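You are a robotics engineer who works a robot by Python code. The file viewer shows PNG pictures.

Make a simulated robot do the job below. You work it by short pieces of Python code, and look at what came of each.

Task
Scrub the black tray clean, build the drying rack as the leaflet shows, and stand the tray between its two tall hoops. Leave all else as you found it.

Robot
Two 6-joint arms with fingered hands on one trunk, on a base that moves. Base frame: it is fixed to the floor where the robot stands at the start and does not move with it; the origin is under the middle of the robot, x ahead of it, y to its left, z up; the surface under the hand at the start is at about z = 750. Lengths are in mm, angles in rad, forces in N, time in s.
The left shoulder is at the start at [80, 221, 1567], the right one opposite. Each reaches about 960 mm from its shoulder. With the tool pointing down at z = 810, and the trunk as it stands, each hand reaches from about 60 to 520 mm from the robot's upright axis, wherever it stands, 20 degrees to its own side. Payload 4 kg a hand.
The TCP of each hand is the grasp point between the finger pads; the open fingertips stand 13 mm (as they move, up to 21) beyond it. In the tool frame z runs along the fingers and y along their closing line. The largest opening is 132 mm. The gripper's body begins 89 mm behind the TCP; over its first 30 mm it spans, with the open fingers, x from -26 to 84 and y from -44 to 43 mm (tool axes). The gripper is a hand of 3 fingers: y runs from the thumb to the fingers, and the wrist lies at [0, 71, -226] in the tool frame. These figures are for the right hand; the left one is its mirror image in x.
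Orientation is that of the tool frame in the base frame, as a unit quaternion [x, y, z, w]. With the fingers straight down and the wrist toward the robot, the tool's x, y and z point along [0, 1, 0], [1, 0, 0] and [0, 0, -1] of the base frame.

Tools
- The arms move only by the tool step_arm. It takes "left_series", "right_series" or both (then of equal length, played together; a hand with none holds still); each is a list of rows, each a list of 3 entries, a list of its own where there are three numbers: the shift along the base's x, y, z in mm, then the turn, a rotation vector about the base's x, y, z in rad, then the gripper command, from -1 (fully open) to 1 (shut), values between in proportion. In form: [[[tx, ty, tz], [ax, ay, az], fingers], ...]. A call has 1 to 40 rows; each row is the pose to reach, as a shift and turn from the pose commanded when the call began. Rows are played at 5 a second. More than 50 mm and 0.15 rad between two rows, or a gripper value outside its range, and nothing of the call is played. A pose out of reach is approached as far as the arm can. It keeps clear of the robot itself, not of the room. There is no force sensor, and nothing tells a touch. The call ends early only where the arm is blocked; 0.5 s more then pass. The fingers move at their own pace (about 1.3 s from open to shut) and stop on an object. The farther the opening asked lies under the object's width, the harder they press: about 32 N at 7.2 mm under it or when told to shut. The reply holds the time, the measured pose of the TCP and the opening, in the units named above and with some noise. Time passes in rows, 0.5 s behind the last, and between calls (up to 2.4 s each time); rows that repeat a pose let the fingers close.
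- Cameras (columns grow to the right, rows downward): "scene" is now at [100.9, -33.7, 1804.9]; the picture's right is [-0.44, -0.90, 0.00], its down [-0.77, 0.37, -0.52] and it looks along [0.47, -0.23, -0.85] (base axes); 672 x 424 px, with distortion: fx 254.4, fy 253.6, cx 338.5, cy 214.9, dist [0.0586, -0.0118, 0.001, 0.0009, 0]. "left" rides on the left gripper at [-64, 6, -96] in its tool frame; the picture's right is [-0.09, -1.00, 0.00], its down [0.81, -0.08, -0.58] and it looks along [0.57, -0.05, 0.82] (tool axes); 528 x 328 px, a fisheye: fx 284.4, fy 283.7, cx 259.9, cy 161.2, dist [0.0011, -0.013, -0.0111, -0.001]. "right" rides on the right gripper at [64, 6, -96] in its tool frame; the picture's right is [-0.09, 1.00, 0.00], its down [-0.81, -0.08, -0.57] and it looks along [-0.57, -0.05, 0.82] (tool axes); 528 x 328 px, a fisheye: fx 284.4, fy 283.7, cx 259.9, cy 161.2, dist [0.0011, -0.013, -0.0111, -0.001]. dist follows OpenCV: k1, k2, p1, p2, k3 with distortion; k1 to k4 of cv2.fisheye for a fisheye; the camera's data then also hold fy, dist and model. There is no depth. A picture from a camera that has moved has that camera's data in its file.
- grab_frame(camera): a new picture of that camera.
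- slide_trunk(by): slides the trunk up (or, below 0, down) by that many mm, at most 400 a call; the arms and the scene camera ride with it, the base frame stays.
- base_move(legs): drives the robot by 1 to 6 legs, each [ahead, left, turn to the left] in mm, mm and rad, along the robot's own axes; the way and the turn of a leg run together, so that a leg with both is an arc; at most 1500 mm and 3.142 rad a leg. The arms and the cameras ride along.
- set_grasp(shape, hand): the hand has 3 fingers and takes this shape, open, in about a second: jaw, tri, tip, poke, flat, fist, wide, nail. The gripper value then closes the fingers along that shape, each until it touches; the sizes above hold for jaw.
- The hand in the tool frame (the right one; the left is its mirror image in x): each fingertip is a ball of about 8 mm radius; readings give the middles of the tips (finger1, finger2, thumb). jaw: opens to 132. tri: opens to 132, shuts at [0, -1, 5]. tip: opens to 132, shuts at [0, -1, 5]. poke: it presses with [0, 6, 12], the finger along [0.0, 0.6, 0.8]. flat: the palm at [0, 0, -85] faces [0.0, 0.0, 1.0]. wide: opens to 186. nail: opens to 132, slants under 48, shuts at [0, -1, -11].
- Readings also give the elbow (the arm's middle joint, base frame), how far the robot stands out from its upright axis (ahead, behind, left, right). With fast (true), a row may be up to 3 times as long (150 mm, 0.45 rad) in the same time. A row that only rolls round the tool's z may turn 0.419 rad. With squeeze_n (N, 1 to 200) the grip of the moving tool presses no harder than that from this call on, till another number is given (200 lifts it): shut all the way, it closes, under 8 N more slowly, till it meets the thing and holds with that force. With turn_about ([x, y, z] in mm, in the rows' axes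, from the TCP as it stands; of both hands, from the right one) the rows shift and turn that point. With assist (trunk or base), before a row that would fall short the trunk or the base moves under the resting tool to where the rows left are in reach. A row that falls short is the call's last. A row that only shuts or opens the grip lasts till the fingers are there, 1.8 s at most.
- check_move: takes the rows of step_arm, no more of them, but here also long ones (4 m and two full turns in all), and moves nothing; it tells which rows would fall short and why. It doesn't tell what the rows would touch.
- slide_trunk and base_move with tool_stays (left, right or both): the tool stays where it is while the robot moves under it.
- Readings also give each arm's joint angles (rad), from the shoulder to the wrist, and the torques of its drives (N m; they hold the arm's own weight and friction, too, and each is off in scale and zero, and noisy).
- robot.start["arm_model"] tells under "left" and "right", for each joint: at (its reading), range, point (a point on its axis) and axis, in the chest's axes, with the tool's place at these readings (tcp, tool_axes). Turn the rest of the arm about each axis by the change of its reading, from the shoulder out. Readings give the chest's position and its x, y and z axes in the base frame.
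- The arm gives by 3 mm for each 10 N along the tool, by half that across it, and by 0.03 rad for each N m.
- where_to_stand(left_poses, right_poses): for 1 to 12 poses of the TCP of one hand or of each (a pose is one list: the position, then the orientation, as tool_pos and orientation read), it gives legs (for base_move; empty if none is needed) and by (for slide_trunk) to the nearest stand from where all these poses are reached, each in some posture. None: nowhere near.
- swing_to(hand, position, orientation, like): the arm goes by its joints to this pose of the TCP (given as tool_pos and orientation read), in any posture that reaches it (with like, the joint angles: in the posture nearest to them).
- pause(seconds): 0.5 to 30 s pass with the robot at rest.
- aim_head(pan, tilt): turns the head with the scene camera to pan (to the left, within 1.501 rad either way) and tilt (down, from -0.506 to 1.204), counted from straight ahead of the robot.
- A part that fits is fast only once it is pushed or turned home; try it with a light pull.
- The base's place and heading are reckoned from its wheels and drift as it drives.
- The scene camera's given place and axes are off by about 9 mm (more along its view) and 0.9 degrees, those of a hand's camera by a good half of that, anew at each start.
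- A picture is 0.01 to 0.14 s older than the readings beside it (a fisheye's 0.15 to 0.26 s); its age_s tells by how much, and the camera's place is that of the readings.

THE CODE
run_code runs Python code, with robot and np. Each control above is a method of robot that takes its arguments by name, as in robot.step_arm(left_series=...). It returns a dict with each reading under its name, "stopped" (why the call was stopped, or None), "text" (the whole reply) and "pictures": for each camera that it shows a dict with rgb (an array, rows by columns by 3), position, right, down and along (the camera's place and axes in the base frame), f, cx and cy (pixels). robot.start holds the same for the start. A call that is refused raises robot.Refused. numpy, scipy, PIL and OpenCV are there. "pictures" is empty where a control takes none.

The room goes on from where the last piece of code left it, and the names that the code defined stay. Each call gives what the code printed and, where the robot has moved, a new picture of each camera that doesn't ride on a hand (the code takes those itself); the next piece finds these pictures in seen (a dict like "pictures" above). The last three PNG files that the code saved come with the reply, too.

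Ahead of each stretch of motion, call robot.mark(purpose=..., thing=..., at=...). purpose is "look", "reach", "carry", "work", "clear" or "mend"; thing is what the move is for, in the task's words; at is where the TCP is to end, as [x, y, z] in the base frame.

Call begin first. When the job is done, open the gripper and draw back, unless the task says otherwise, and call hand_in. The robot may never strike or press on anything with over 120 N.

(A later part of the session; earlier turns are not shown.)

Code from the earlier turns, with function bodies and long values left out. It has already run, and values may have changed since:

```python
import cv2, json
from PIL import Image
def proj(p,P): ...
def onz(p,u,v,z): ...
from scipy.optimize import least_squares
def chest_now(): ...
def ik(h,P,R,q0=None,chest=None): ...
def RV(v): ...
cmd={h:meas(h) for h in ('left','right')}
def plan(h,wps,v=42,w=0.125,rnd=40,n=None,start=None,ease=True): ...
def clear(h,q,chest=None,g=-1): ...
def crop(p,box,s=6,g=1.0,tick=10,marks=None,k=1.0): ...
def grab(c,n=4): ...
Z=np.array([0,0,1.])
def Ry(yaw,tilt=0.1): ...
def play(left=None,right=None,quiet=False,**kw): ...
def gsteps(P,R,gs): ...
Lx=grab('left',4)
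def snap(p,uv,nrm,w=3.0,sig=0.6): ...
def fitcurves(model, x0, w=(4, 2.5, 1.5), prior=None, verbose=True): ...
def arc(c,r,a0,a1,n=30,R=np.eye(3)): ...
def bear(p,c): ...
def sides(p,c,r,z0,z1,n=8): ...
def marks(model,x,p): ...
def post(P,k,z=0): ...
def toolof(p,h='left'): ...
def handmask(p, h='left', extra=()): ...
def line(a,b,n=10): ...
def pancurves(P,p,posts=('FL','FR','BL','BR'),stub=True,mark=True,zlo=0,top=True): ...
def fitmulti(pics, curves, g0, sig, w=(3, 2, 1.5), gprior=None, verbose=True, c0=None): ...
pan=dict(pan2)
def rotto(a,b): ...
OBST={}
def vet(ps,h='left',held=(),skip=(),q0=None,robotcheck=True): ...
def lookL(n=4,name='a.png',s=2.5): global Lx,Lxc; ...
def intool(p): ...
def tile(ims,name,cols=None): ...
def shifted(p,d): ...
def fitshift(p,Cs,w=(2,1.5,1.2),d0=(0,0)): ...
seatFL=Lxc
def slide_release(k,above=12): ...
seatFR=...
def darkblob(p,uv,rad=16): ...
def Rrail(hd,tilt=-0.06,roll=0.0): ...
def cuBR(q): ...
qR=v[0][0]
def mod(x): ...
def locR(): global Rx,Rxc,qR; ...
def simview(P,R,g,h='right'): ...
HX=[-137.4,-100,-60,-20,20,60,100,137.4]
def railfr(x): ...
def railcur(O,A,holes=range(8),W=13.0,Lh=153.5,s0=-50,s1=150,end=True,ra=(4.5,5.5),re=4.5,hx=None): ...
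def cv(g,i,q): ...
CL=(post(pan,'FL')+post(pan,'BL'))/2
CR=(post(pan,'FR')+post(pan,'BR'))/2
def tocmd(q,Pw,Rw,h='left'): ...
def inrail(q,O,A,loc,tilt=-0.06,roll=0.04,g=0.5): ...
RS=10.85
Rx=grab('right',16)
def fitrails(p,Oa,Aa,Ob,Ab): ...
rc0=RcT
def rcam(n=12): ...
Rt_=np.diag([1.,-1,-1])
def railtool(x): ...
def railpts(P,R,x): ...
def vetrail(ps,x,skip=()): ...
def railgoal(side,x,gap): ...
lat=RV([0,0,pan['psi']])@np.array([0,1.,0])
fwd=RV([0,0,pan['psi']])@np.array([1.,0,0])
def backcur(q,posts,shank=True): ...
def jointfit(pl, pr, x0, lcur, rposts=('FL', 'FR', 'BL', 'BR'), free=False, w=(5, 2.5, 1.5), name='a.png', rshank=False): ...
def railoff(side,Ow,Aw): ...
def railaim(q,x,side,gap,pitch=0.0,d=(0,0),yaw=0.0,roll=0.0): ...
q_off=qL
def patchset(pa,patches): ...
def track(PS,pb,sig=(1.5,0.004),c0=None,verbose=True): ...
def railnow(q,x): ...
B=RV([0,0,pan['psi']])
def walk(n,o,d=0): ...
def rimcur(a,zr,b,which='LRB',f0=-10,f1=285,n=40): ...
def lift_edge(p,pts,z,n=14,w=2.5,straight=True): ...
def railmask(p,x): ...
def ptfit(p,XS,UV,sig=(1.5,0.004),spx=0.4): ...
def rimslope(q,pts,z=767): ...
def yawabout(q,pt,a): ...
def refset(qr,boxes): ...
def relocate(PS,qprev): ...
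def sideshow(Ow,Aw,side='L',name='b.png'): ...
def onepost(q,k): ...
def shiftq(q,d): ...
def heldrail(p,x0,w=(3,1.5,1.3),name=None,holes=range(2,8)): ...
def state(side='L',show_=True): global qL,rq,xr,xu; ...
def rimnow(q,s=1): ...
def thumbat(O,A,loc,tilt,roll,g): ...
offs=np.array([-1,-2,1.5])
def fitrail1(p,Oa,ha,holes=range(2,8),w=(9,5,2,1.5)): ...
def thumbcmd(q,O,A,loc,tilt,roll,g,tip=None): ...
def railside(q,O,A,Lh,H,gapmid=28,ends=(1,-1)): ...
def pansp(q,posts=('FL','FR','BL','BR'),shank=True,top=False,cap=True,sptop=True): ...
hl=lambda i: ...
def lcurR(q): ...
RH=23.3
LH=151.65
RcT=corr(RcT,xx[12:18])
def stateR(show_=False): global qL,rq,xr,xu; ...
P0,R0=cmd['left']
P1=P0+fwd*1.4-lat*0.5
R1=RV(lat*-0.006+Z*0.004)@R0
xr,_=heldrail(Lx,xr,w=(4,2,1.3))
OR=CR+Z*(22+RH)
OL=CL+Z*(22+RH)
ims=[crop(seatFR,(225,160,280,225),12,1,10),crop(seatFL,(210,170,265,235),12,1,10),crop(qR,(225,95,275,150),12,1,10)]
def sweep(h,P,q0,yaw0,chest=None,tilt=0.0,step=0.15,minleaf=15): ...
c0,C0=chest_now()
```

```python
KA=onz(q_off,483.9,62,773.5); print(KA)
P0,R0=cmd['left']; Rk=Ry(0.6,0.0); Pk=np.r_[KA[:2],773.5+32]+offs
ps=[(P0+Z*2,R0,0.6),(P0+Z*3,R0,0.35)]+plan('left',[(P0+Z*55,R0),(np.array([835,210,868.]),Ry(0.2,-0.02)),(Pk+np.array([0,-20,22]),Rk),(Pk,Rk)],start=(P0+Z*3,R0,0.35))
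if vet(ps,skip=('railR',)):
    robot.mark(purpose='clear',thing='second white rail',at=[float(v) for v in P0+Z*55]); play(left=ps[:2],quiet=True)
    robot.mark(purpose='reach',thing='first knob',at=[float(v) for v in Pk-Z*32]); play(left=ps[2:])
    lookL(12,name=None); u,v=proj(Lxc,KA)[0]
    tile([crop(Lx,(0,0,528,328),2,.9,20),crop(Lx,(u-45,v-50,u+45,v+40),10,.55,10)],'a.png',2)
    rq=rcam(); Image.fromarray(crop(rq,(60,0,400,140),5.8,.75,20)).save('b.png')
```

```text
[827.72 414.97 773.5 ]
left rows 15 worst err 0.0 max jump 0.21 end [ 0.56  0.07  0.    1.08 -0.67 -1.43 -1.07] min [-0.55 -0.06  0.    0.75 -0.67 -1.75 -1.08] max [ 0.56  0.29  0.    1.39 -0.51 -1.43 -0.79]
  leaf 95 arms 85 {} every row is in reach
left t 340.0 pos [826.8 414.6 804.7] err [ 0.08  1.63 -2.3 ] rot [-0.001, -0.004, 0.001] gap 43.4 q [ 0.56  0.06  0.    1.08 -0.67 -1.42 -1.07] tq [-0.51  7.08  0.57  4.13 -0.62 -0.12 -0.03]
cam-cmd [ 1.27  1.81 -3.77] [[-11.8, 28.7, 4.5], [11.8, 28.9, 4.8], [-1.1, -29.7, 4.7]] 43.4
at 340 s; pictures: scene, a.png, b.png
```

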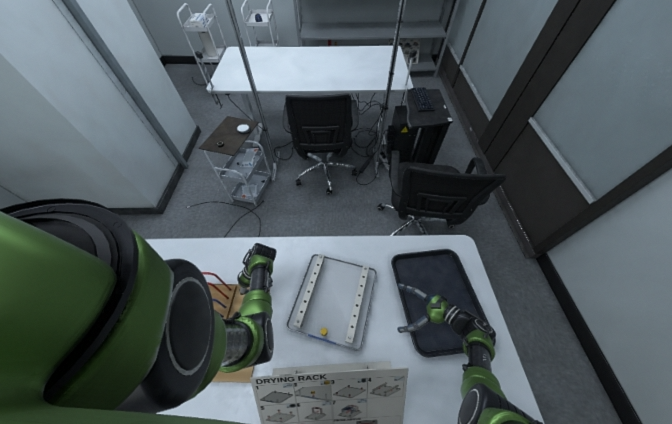

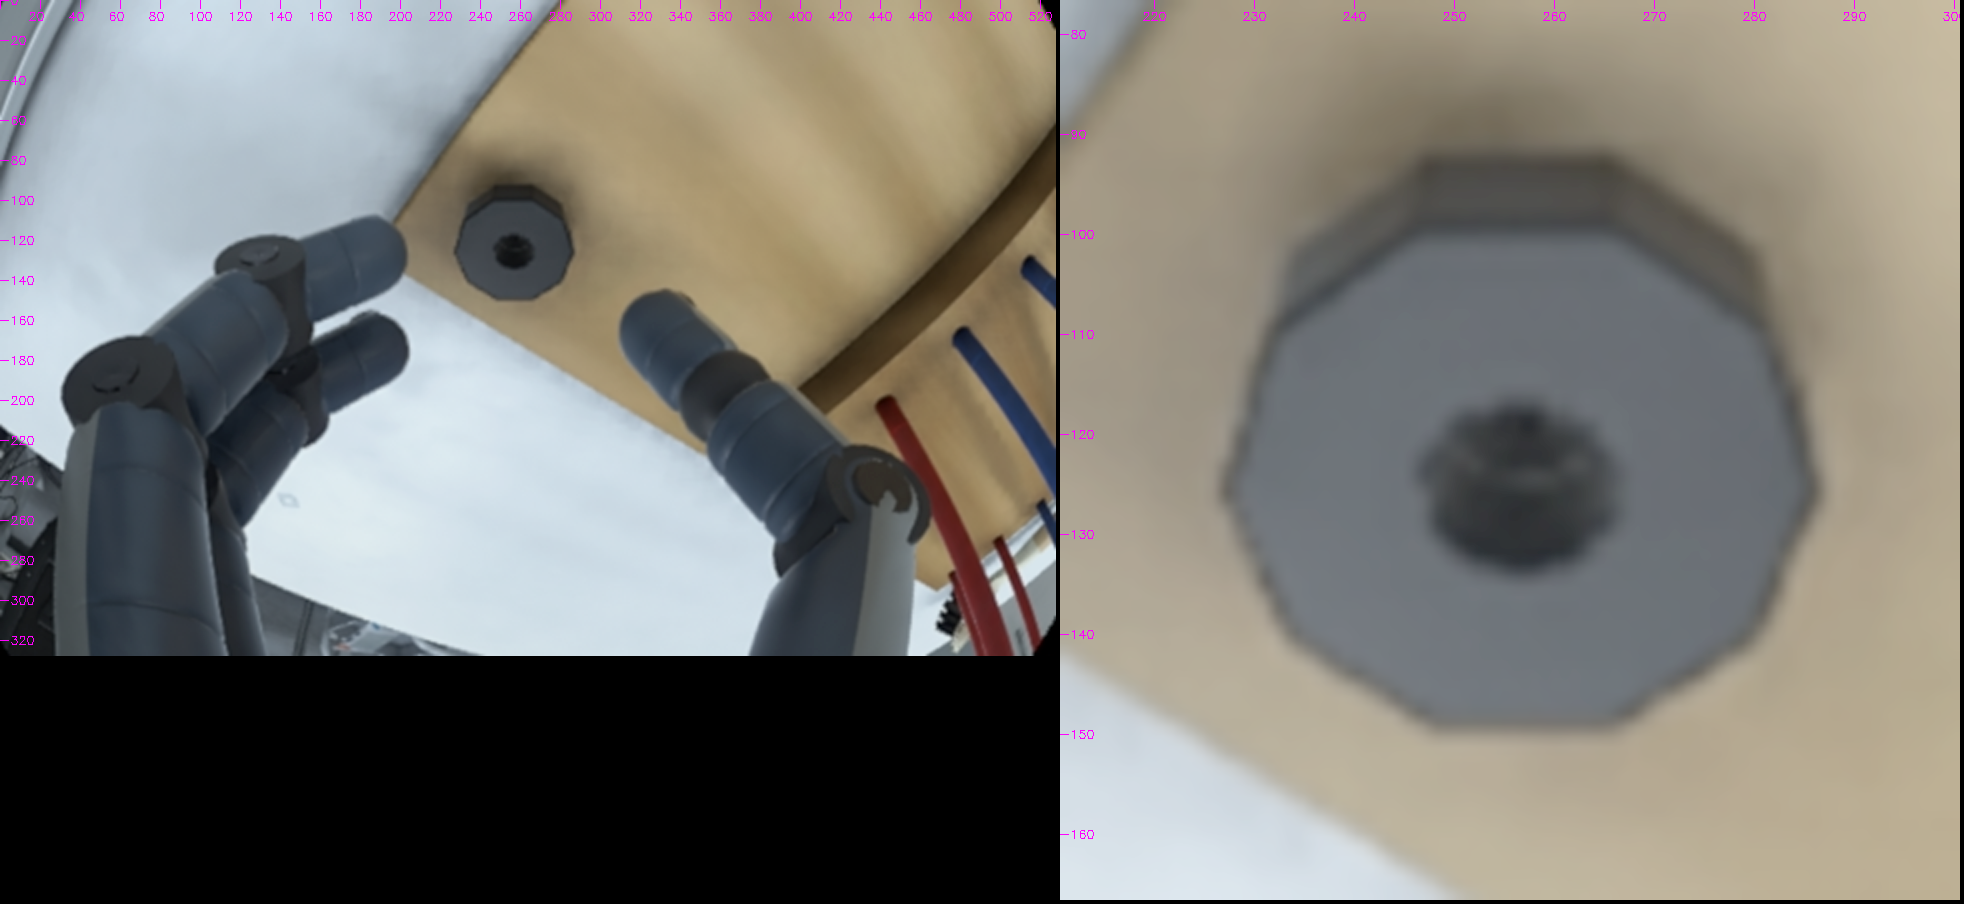

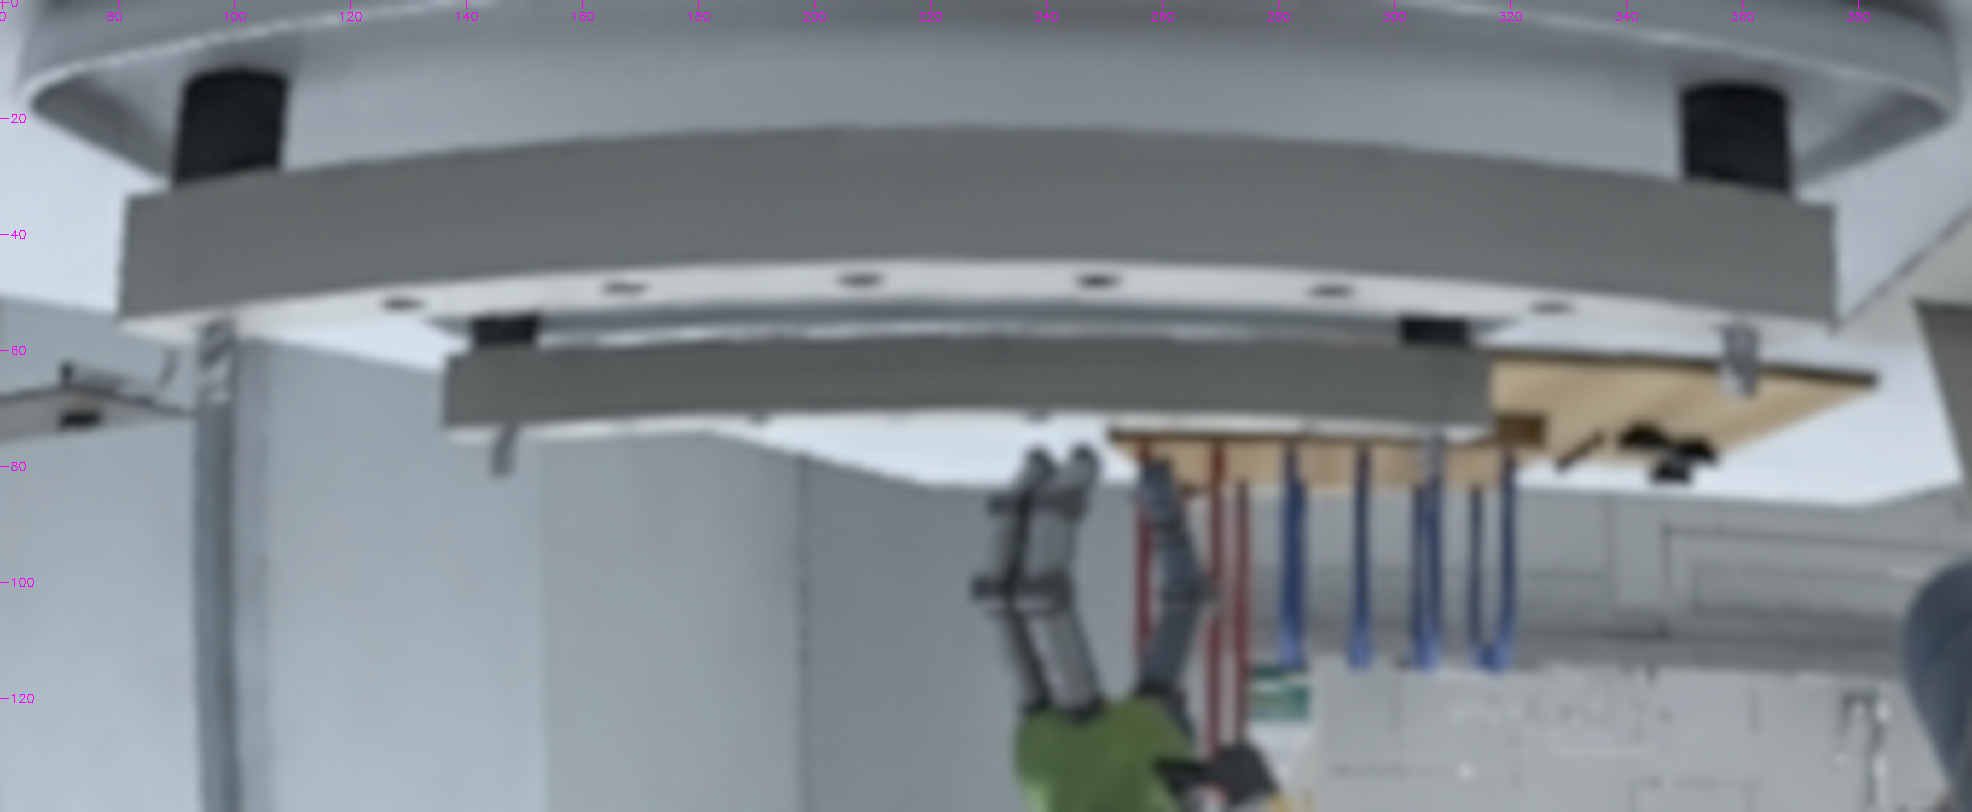

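```python
def knobcur(p,ct,Rc,H,ph,rh,R=np.eye(3),bottom=True,edges=None):
    # ct: centre of the top face
    up=R[:,2]; V=[ct+R@np.array([Rc*np.cos(ph+i*np.pi/5),Rc*np.sin(ph+i*np.pi/5),0]) for i in range(11)]; o=[]
    for i in range(10):
        a,b=V[i],V[i+1]; m=(a+b)/2; n=(m-ct)/np.linalg.norm(m-ct); o.append(line(a+(b-a)*.15,a+(b-a)*.85,6))
        if bottom and (edges[i] if edges is not None else n@(p['position']-m)>0.35*np.linalg.norm((p['position']-m)-up*((p['position']-m)@up))): o.append(line(a+(b-a)*.15,a+(b-a)*.85,6)-up*H)
    if rh: o.append(arc(ct,rh,0,6.0,18,R))
    return o
def facing(p,ct,ph,R=np.eye(3),th=0.5):
    d=R.T@(p['position']-ct); b=np.arctan2(d[1],d[0]); return [np.cos(ph+(i+.5)*np.pi/5-b)>th for i in range(10)]
zt=772
vs=[onz(Lxc,u,v,zt) for u,v in ((226.8,125.7),(286.6,125.7))]; ct=(vs[0]+vs[1])/2; ph=np.arctan2(*(vs[1]-vs[0])[1::-1]); print(ct,np.linalg.norm(vs[1]-vs[0])/2,ph)
e0=facing(Lxc,ct,ph); e1=facing(q_off,ct,ph)
mod=lambda x:[(Lxc,C) for C in knobcur(Lxc,x[:3],x[3],x[4],x[5],x[6],edges=e0)]+[(q_off,C+np.array([x[7],x[8],0])) for C in knobcur(q_off,x[:3],x[3],x[4],x[5],x[6],edges=e1)]
x=fitcurves(mod,[*ct,14.5,10,ph,4.4,0,0],w=(4,2.5,1.5),prior=lambda x:[x[7]*.8,x[8]*.8])
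tile([crop(Lxc,(210,80,300,165),10,.6,10,marks=marks(mod,x,Lxc)),crop(q_off,(455,35,505,90),15,.6,10,marks=marks(mod,x,q_off))],'a.png',2)
```

```text
[827.34 414.94 772.  ] 14.518319210407716 2.2665864117360703
fit [827.78, 415.249, 771.363, 14.736, 10.034, 2.267, 4.644, 0.42, 1.651] rms 0.39
at 340 s; pictures: a.png
```

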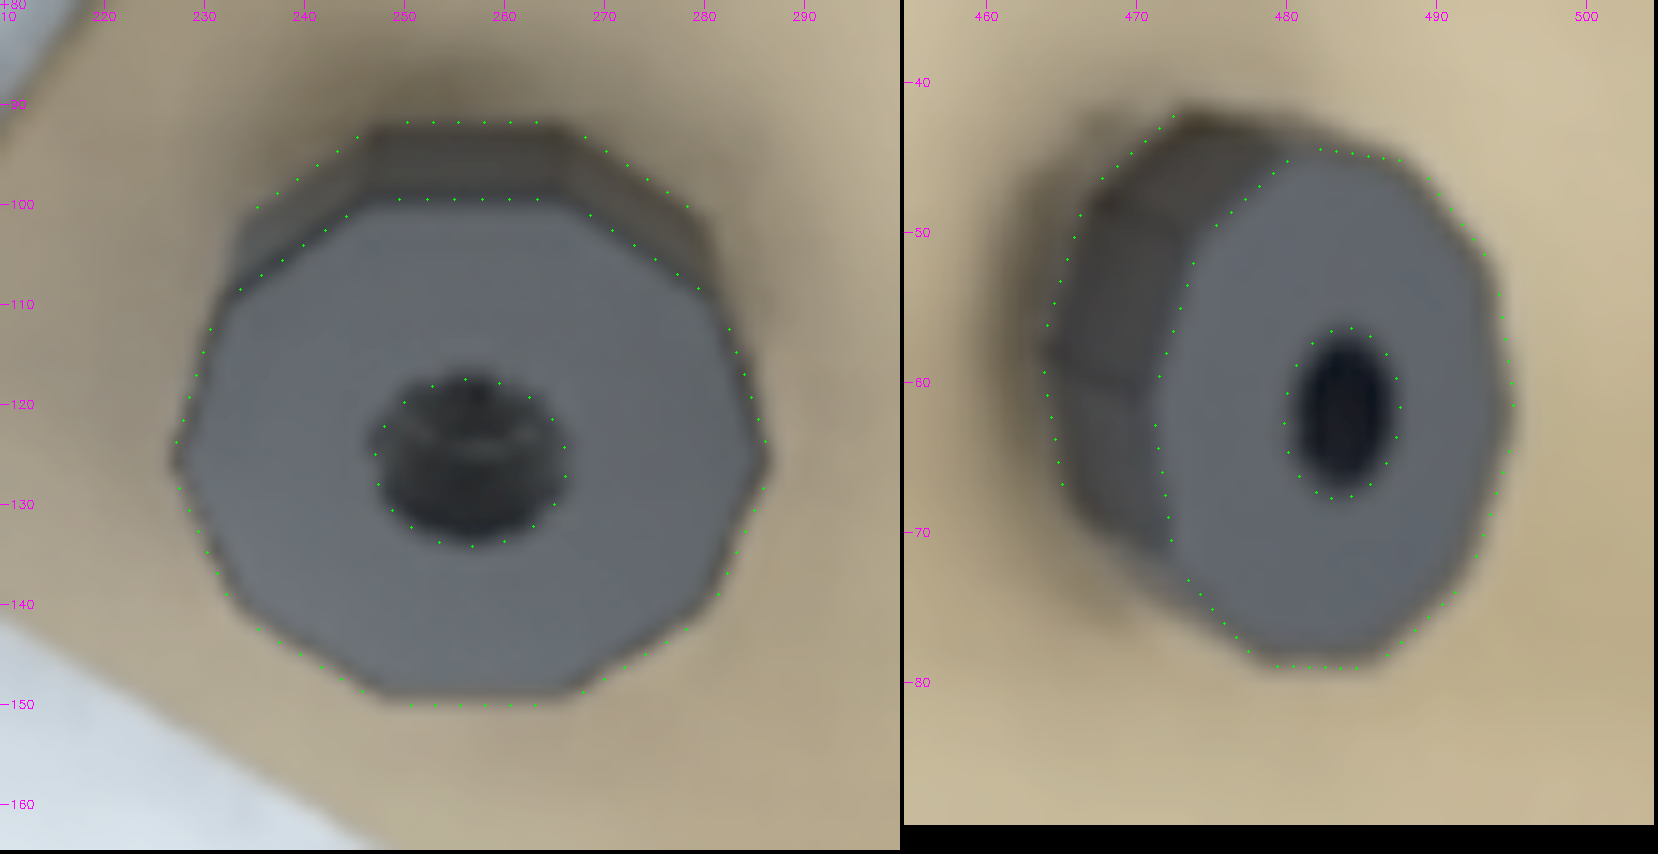

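```python
KR,KH,Kh=14.75,10.3,4.55
def knobgrasp(q,ct,ph,yaw_pref,dz=0.6):
    yaw=ph+np.pi/10-np.pi/2; yaw+=np.round((yaw_pref-yaw)/(np.pi/5))*np.pi/5; R=Ry(yaw,0.0)
    Pg,Rg=tocmd(q,ct+Z*dz-R@np.array([0,1.3,0]),R); return Pg,Rg,yaw
def fitknob_tool(p,x0,w=(6,3,1.5,1.2),name=None):
    # x: centre of top face in the tool frame, tilt x, tilt y, phase
    pt=intool(p); m=cv2.erode(handmask(p).astype(np.uint8),np.ones((9,9),np.uint8))>0; x=np.array(x0,float); Rf=lambda x:RV([x[3],x[4],0])@Rt_
    ed=facing(pt,x[:3],x[5],Rf(x),0.6); cv=lambda x:knobcur(pt,x[:3],KR,KH,x[5],Kh,Rf(x),edges=ed)
    for ww in w:
        UV=[];N=[]
        for C in cv(x):
            uv=proj(pt,C); t=np.gradient(uv,axis=0); t/=np.linalg.norm(t,axis=1)[:,None]+1e-9; UV.append(uv); N.append(np.c_[t[:,1],-t[:,0]])
        uv=np.vstack(UV); n=np.vstack(N); e,g=snap(p,uv,n,ww); g=np.clip((g-1)/5,0,1); g[-18:]*=0.5
        s=least_squares(lambda x:np.r_[((proj(pt,np.vstack(cv(x)))-e)*n).sum(1)*g/0.3,x[3:5]/0.1],x,loss='soft_l1',x_scale=[1,1,1,.03,.03,.03]); x=s.x
    print('knob in tool',np.round(x[:3],2).tolist(),np.round(x[3:],3).tolist(),'rms',round(float(np.sqrt(np.mean(s.fun**2))*.3),2))
    u,v=proj(pt,x[:3])[0]; return x,crop(p,(u-60,v-65,u+60,v+55),8,.6,10,marks=proj(pt,np.vstack(cv(x))))
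Lxc['cmd']=(cmd['left'][0].copy(),cmd['left'][1].copy())
Pg,Rg,yaw=knobgrasp(Lxc,x[:3],x[5],1.0); print(yaw,Pg)
ps=plan('left',[(Pg+Z*10,Rg,0.35),(Pg,Rg,0.35)],v=14,rnd=0); ps+=gsteps(Pg,Rg,[0.55,0.8,0.8])
if vet(ps):
    play(left=ps,squeeze_n=10); lookL(12,s=2.5)
    xk,im=fitknob_tool(Lx,[0,1.3,0.6,0,0,np.pi/2+np.pi/10]); Image.fromarray(im).save('b.png')
```

```text
1.0107311843738391 [825.41 414.13 775.73]
left rows 9 worst err 0.0 max jump 0.09 end [ 0.6   0.22  0.    0.77 -0.53 -1.49 -0.71] min [ 0.56  0.08  0.    0.77 -0.65 -1.53 -1.02] max [ 0.6   0.22  0.    1.05 -0.53 -1.45 -0.71]
  leaf 113 arms 305 {} every row is in reach
left t 343.8 pos [824.3 416.7 773.9] err [-1.11  2.57 -1.83] rot [0.005, -0.005, 0.0] gap 21.9 q [ 0.6   0.21  0.    0.77 -0.53 -1.48 -0.71] tq [-0.15  8.52  0.55  3.75 -0.42 -0.34 -0.05]
cam-cmd [ 1.33  2.54 -3.94] [[-12.0, 20.2, 4.9], [12.7, 17.1, 5.3], [-0.1, -17.3, 3.1]] 21.9
knob in tool [1.31, 2.3, 1.96] [0.077, 0.027, 1.893] rms 0.38
at 344 s; pictures: scene, a.png, b.png
```

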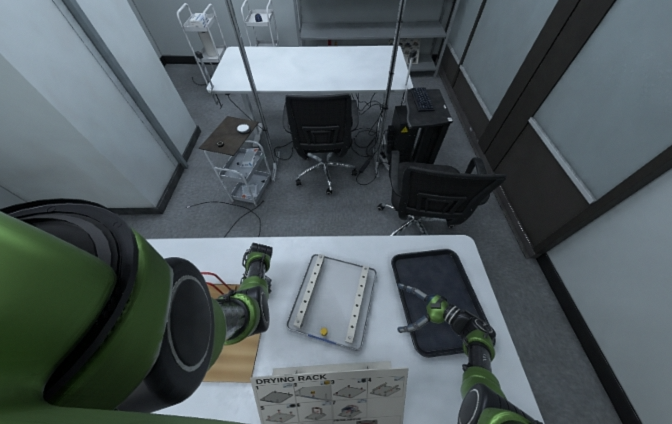

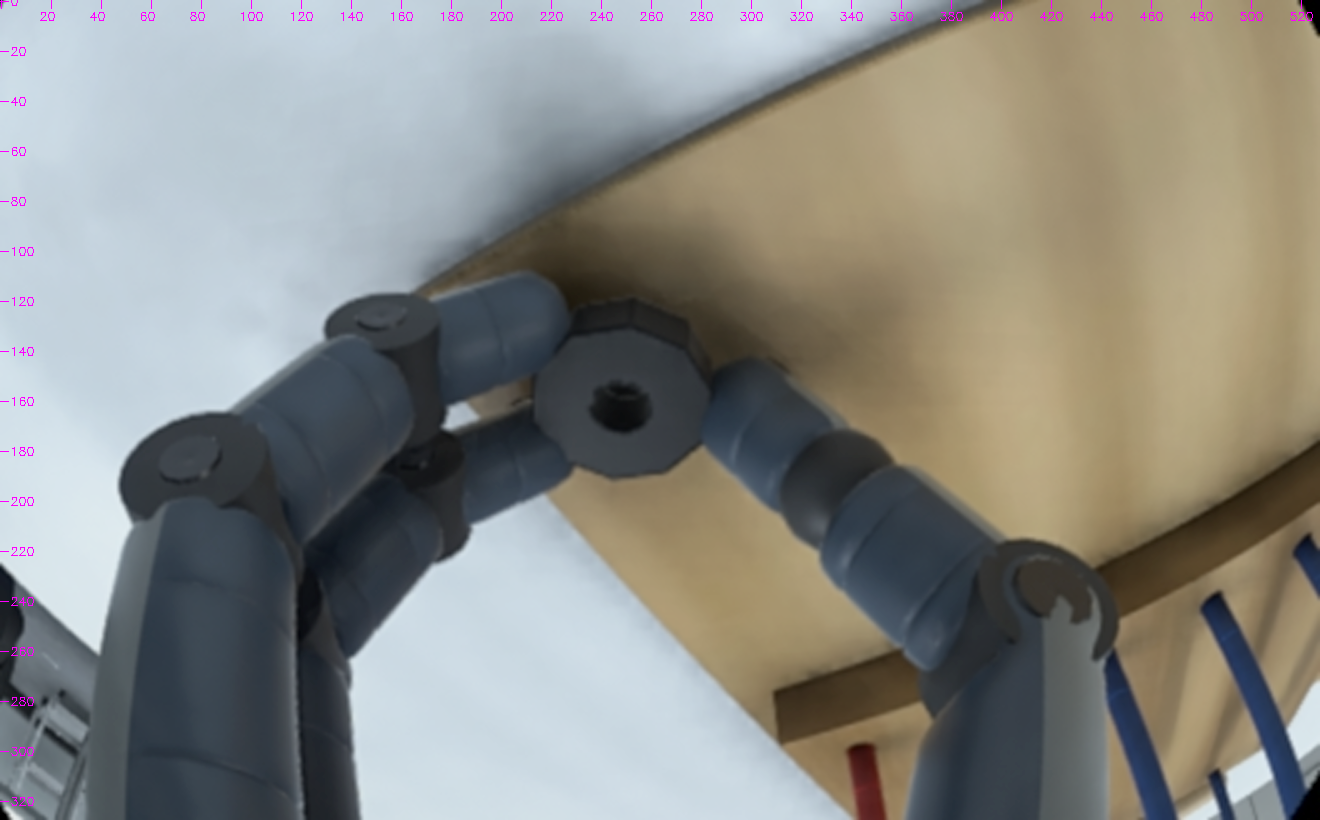

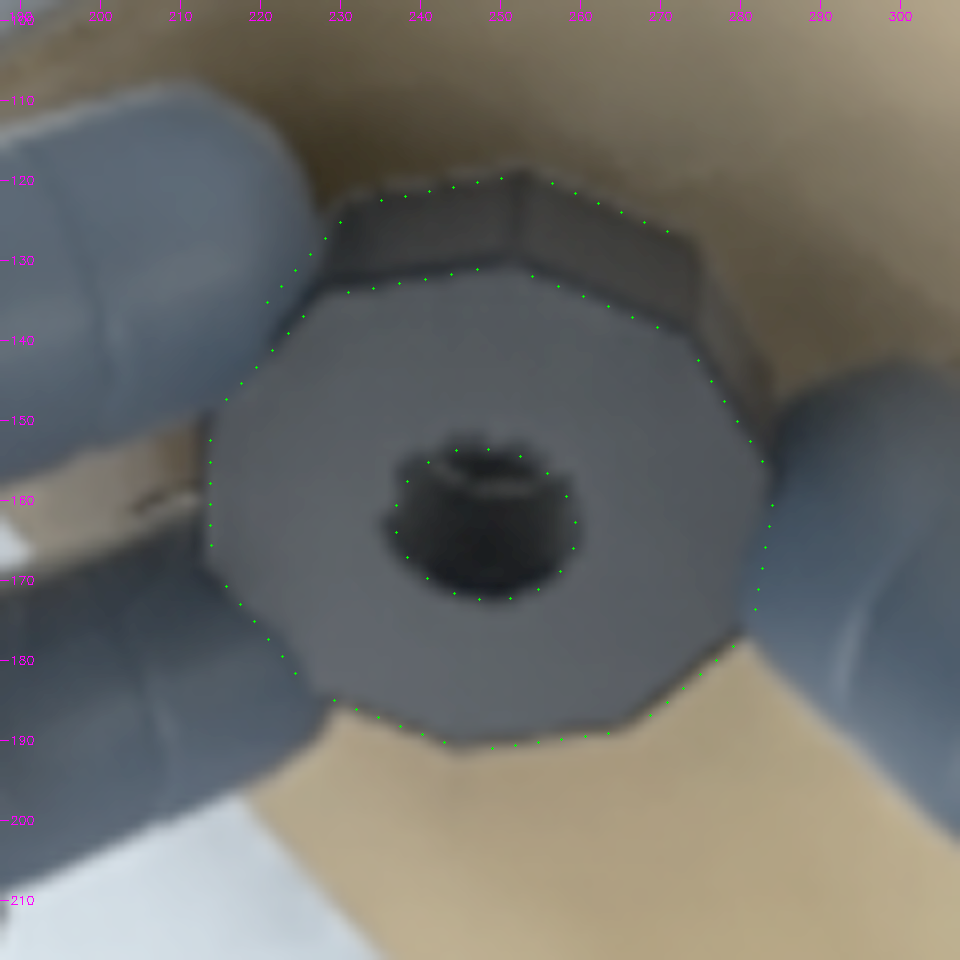

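```python
def knobgoal(k,x,yaw,gap):
    up=RV([x[3],x[4],0])@np.array([0,0,-1.]); R=Ry(yaw,0.0); R=rotto(R@up,Z)@R
    return post(pan,k,pan['h']+gap+KH)-R@x[:3],R
P0,R0=cmd['left']; xk0=xk.copy(); xk0[3:5]*=0.5
Pg,Rg=knobgoal('FL',xk0,1.0,10); Pg=Pg-np.array([1,1.5,-1.5])
ps=[(P0+Z*6,R0,0.8),(P0+Z*14,R0,0.8)]+plan('left',[(P0+Z*50+[-10,-20,0],R0),(Pg+Z*22+[12,22,0],Rg),(Pg,Rg)],start=(P0+Z*14,R0,0.8),v=36)
def rackcur(q,sides_=('L','R'),holes=range(1,7),edges=True,near=None):
    o=[]; a=np.linspace(0,6.1,16)
    for s in sides_:
        O=OL if s=='L' else OR; loc=B.T@(q['position']-O)
        for i in holes:
            if np.linalg.norm(q['position']-(O+fwd*HX[i]))<330: o.append(O+np.c_[HX[i]+4.15*np.cos(a),5.2*np.sin(a),0*a]@B.T)
        if edges:
            for sg in (1,-1):
                if sg*loc[1]>13+8: o.append(line(O+B@[-150,sg*12.95,0],O+B@[150,sg*12.95,0],60))
                if sg*loc[0]>LH+8: o.append(line(O+B@[sg*LH,-11,0],O+B@[sg*LH,11,0],10))
    return o
if vet(ps):
    robot.mark(purpose='carry',thing='first knob',at=[float(v) for v in Pg-Z*14])
    play(left=ps); lookL(12,name=None); xk,im=fitknob_tool(Lx,xk)
    tile([crop(Lx,(0,0,528,328),2.8,.9,20,marks=[u for C in rackcur(Lxc)+pancurves(pan,Lxc,posts=(),stub=False) for u in proj(Lxc,C)]),im],'a.png',1)
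```

```text
left rows 10 worst err 0.0 max jump 0.19 end [ 0.07 -0.28  0.    1.55 -0.23 -1.88 -0.38] min [ 0.07 -0.28  0.    0.82 -0.53 -1.91 -0.78] max [ 0.6   0.2   0.    1.59 -0.23 -1.51 -0.38]
  leaf 69 arms 291 {'postFL': (10, 9), 'railL': (22, 9)} every row is in reach
left t 346.5 pos [712.  236.4 838. ] err [ 0.29  1.61 -2.59] rot [0.006, -0.001, 0.002] gap 21.1 q [ 0.07 -0.28  0.    1.54 -0.23 -1.87 -0.38] tq [-0.01  1.63  0.62  4.63 -0.11 -0.32 -0.06]
cam-cmd [ 1.98  1.7  -2.42] [[-11.7, 19.0, 5.0], [12.7, 17.1, 5.3], [-0.1, -17.3, 3.1]] 21.1
knob in tool [0.71, 2.34, 1.11] [0.072, -0.016, 1.879] rms 0.3
at 346 s; pictures: scene, a.png
```

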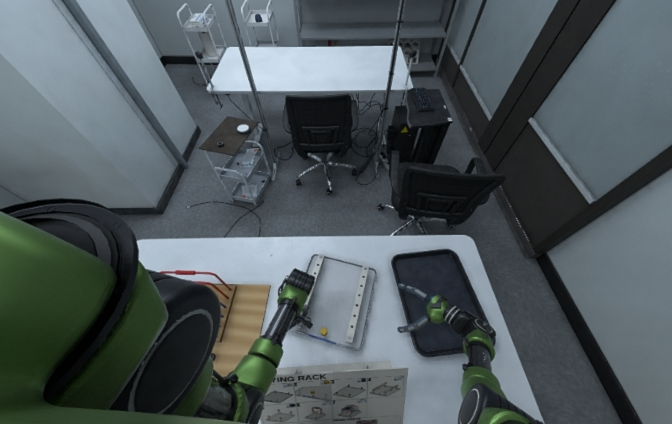

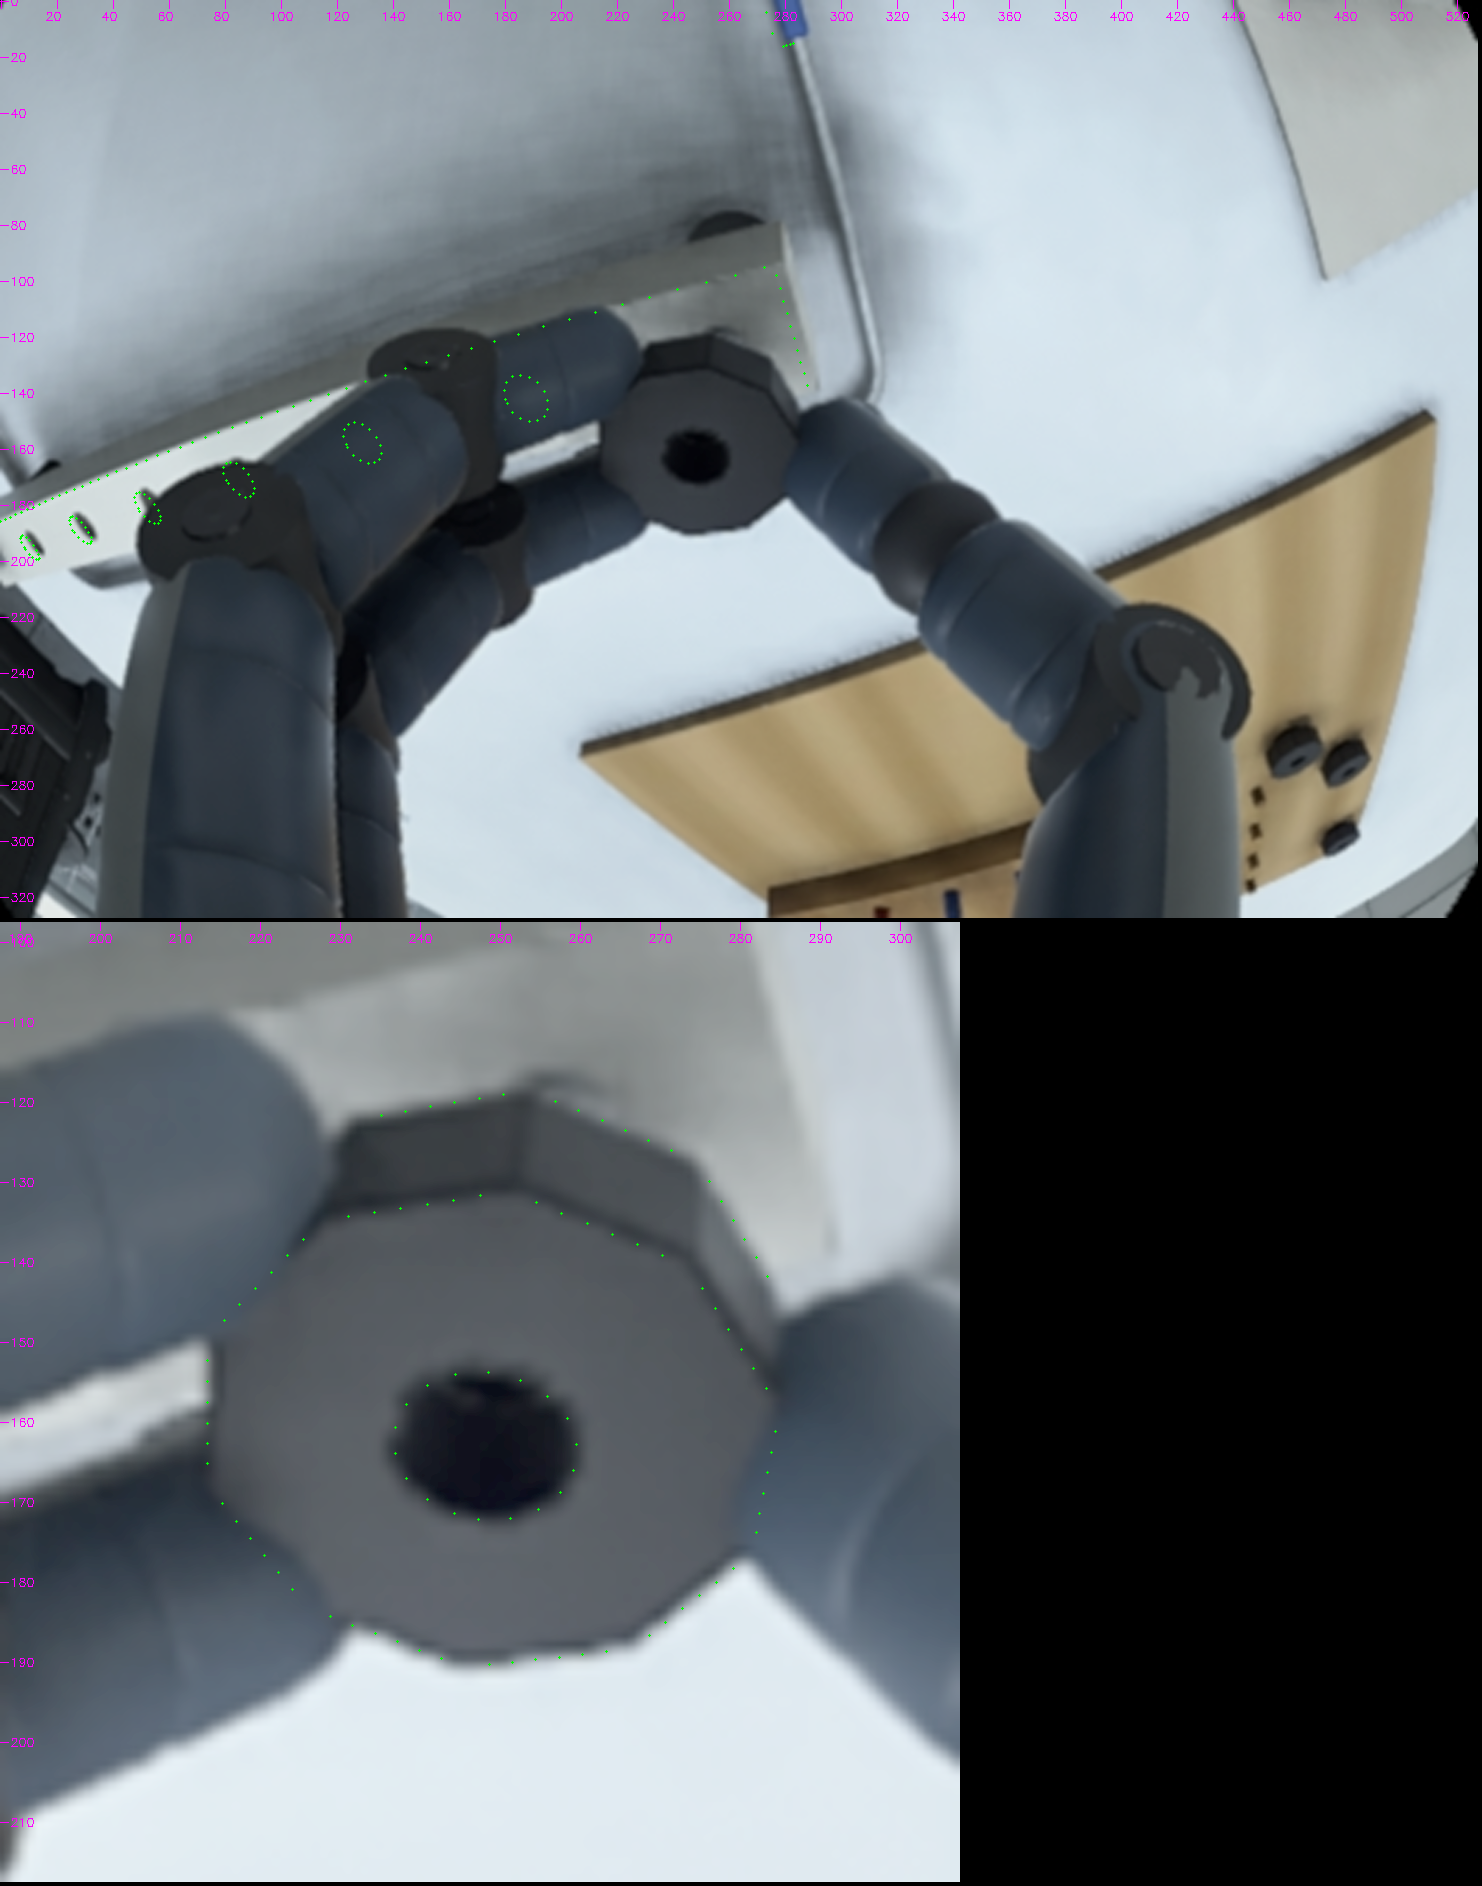

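```python
def rackcur2(q,k):
    O=OL if k[1]=='L' else OR; loc=B.T@(q['position']-O); o=rackcur(q); c=post(pan,k); b=bear(q,c)
    sg=np.sign(loc[1])
    if abs(loc[1])>25: o.append(line(O+B@[-150,sg*12.95,-RH],O+B@[150,sg*12.95,-RH],60))
    o.append(arc(c,RS,b-0.6,b+0.6,10))
    return o+pancurves(pan,q,posts=(),stub=False)
def knobmask(p,x):
    up=RV([x[3],x[4],0])@np.array([0,0,-1.]); return handmask(p,extra=[(x[:3],x[:3]-up*KH,KR+0.5,KR+0.5)])
def locknob(k,prior=None,w=(4,2,1.5)):
    p=prior if prior is not None else Lxc
    g_,cc,v=fitmulti([(p,knobmask(Lx,xk))],lambda g,i,q:rackcur2(q,k),[],(1.8,0.005),w=w); q=v[0][0]; q['cmd']=Lxc['cmd']; print('corr',np.round(cc[0][:3],2),np.round(cc[0][3:],4).tolist()); return q,v[0][1]
def knobworld(q,x):
    P_,T_t=toolof(q); return P_+T_t@x[:3],T_t@RV([x[3],x[4],0])@Rt_
def knoboff(k,q,x):
    ct,Rw=knobworld(q,x); o=B.T@(ct-Rw[:,2]*KH-post(pan,k,pan['h'])); print('knob bottom - post top (fwd,left,up)',np.round(o,2),'up',np.round(B.T@Rw[:,2],3).tolist()); return o
def rcam(n=12):
    p=grab('right',n); q=dict(RcT); q['rgb']=p['rgb']; q['r']=p['r']; Cs=[]
    for k in ('FR','BR'):
        c=post(pan,k); b=bear(q,c); Cs+=sides(q,c,RS,c[2]+2,c[2]+15,8)+[arc(c,RS,b-1.1,b+1.1,9)]
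    return shifted(q,fitshift(q,Cs,w=(2.5,1.5)))
def knobside(k,ct,Rw,ph,rq,s=None):
    c=post(pan,k); u,v=proj(rq,c+Z*58)[0]; s=s or (20 if k[1]=='L' else 32)
    mk=[u_ for C in knobcur(rq,ct,KR,KH,ph,0,Rw)+sides(rq,c,3.8,c[2]+47,c[2]+58.5,5) for u_ in proj(rq,C)]
    return [crop(rq,(u-s,v-s,u+s,v+s),int(480/s),.7,5,marks=mk),crop(rq,(u-s,v-s,u+s,v+s),int(480/s),.7,5)]
qL,mk=locknob('FL'); knoboff('FL',qL,xk); rq=rcam(16)
Image.fromarray(crop(qL,(0,0,400,230),4.9,.9,20,marks=mk)).save('a.png'); tile(knobside('FL',*knobworld(qL,xk),xk[5],rq),'b.png',2)
```

```text
rms 0.75 n [128]
corr [ 0.44 -0.42 -1.37] [0.0048, -0.012, -0.0017]
knob bottom - post top (fwd,left,up) [1.98 0.09 9.29] up [0.031, 0.003, 1.0]
at 346 s; pictures: a.png, b.png
```

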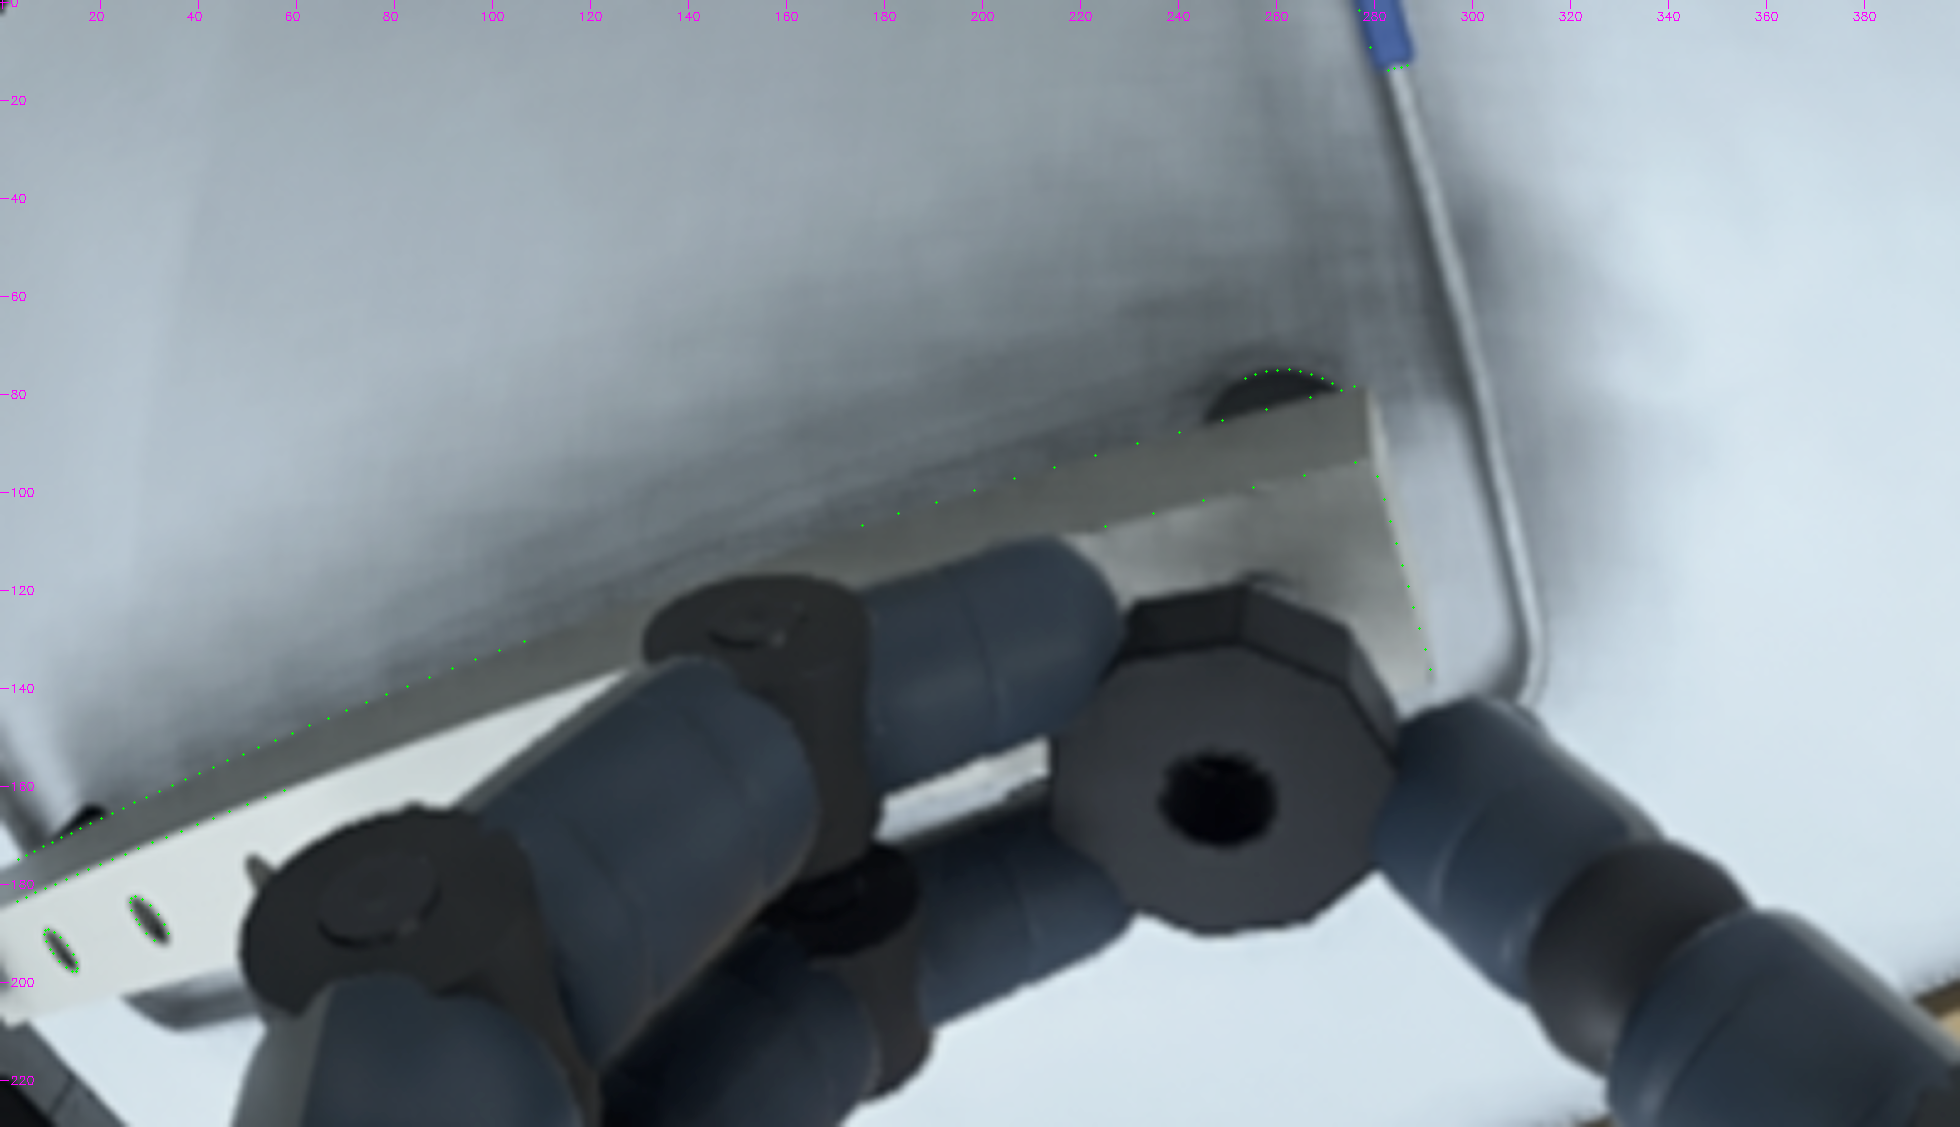

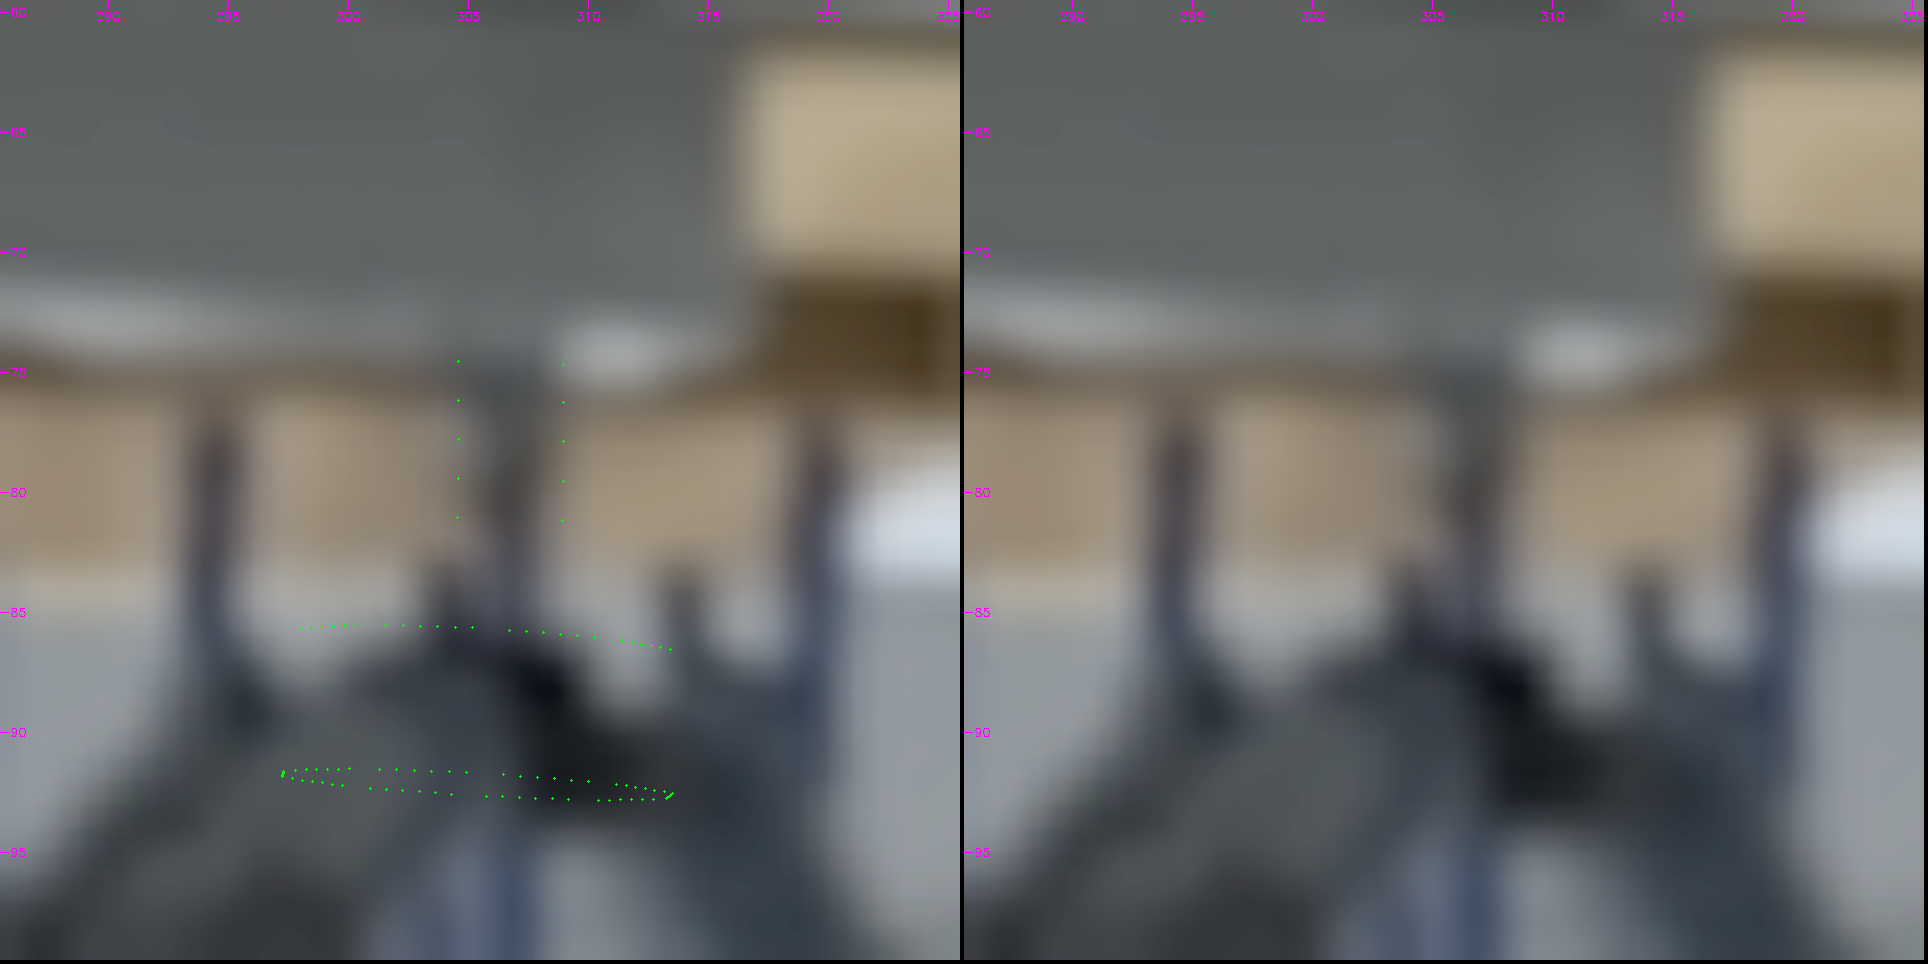

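```python
KR=14.6
for KH in (8.5,9.3,10.0):
    x_,im=fitknob_tool(Lx,xk,w=(2,1.5,1.2))
tile([crop(Rx,(238,58,268,78),30,.6,5),crop(rc0,(238,58,268,78),30,.6,5),crop(rq,(330,64,365,88),26,.6,5),crop(Lx,(445,250,495,312),14,.6,10)],'a.png',2)
```

```text
knob in tool [-1.58, 2.29, -2.04] [0.061, -0.054, 1.832] rms 0.38
knob in tool [-0.87, 2.32, -1.07] [0.064, -0.038, 1.855] rms 0.34
knob in tool [-0.15, 2.36, -0.1] [0.072, -0.021, 1.873] rms 0.32
at 346 s; pictures: a.png
```

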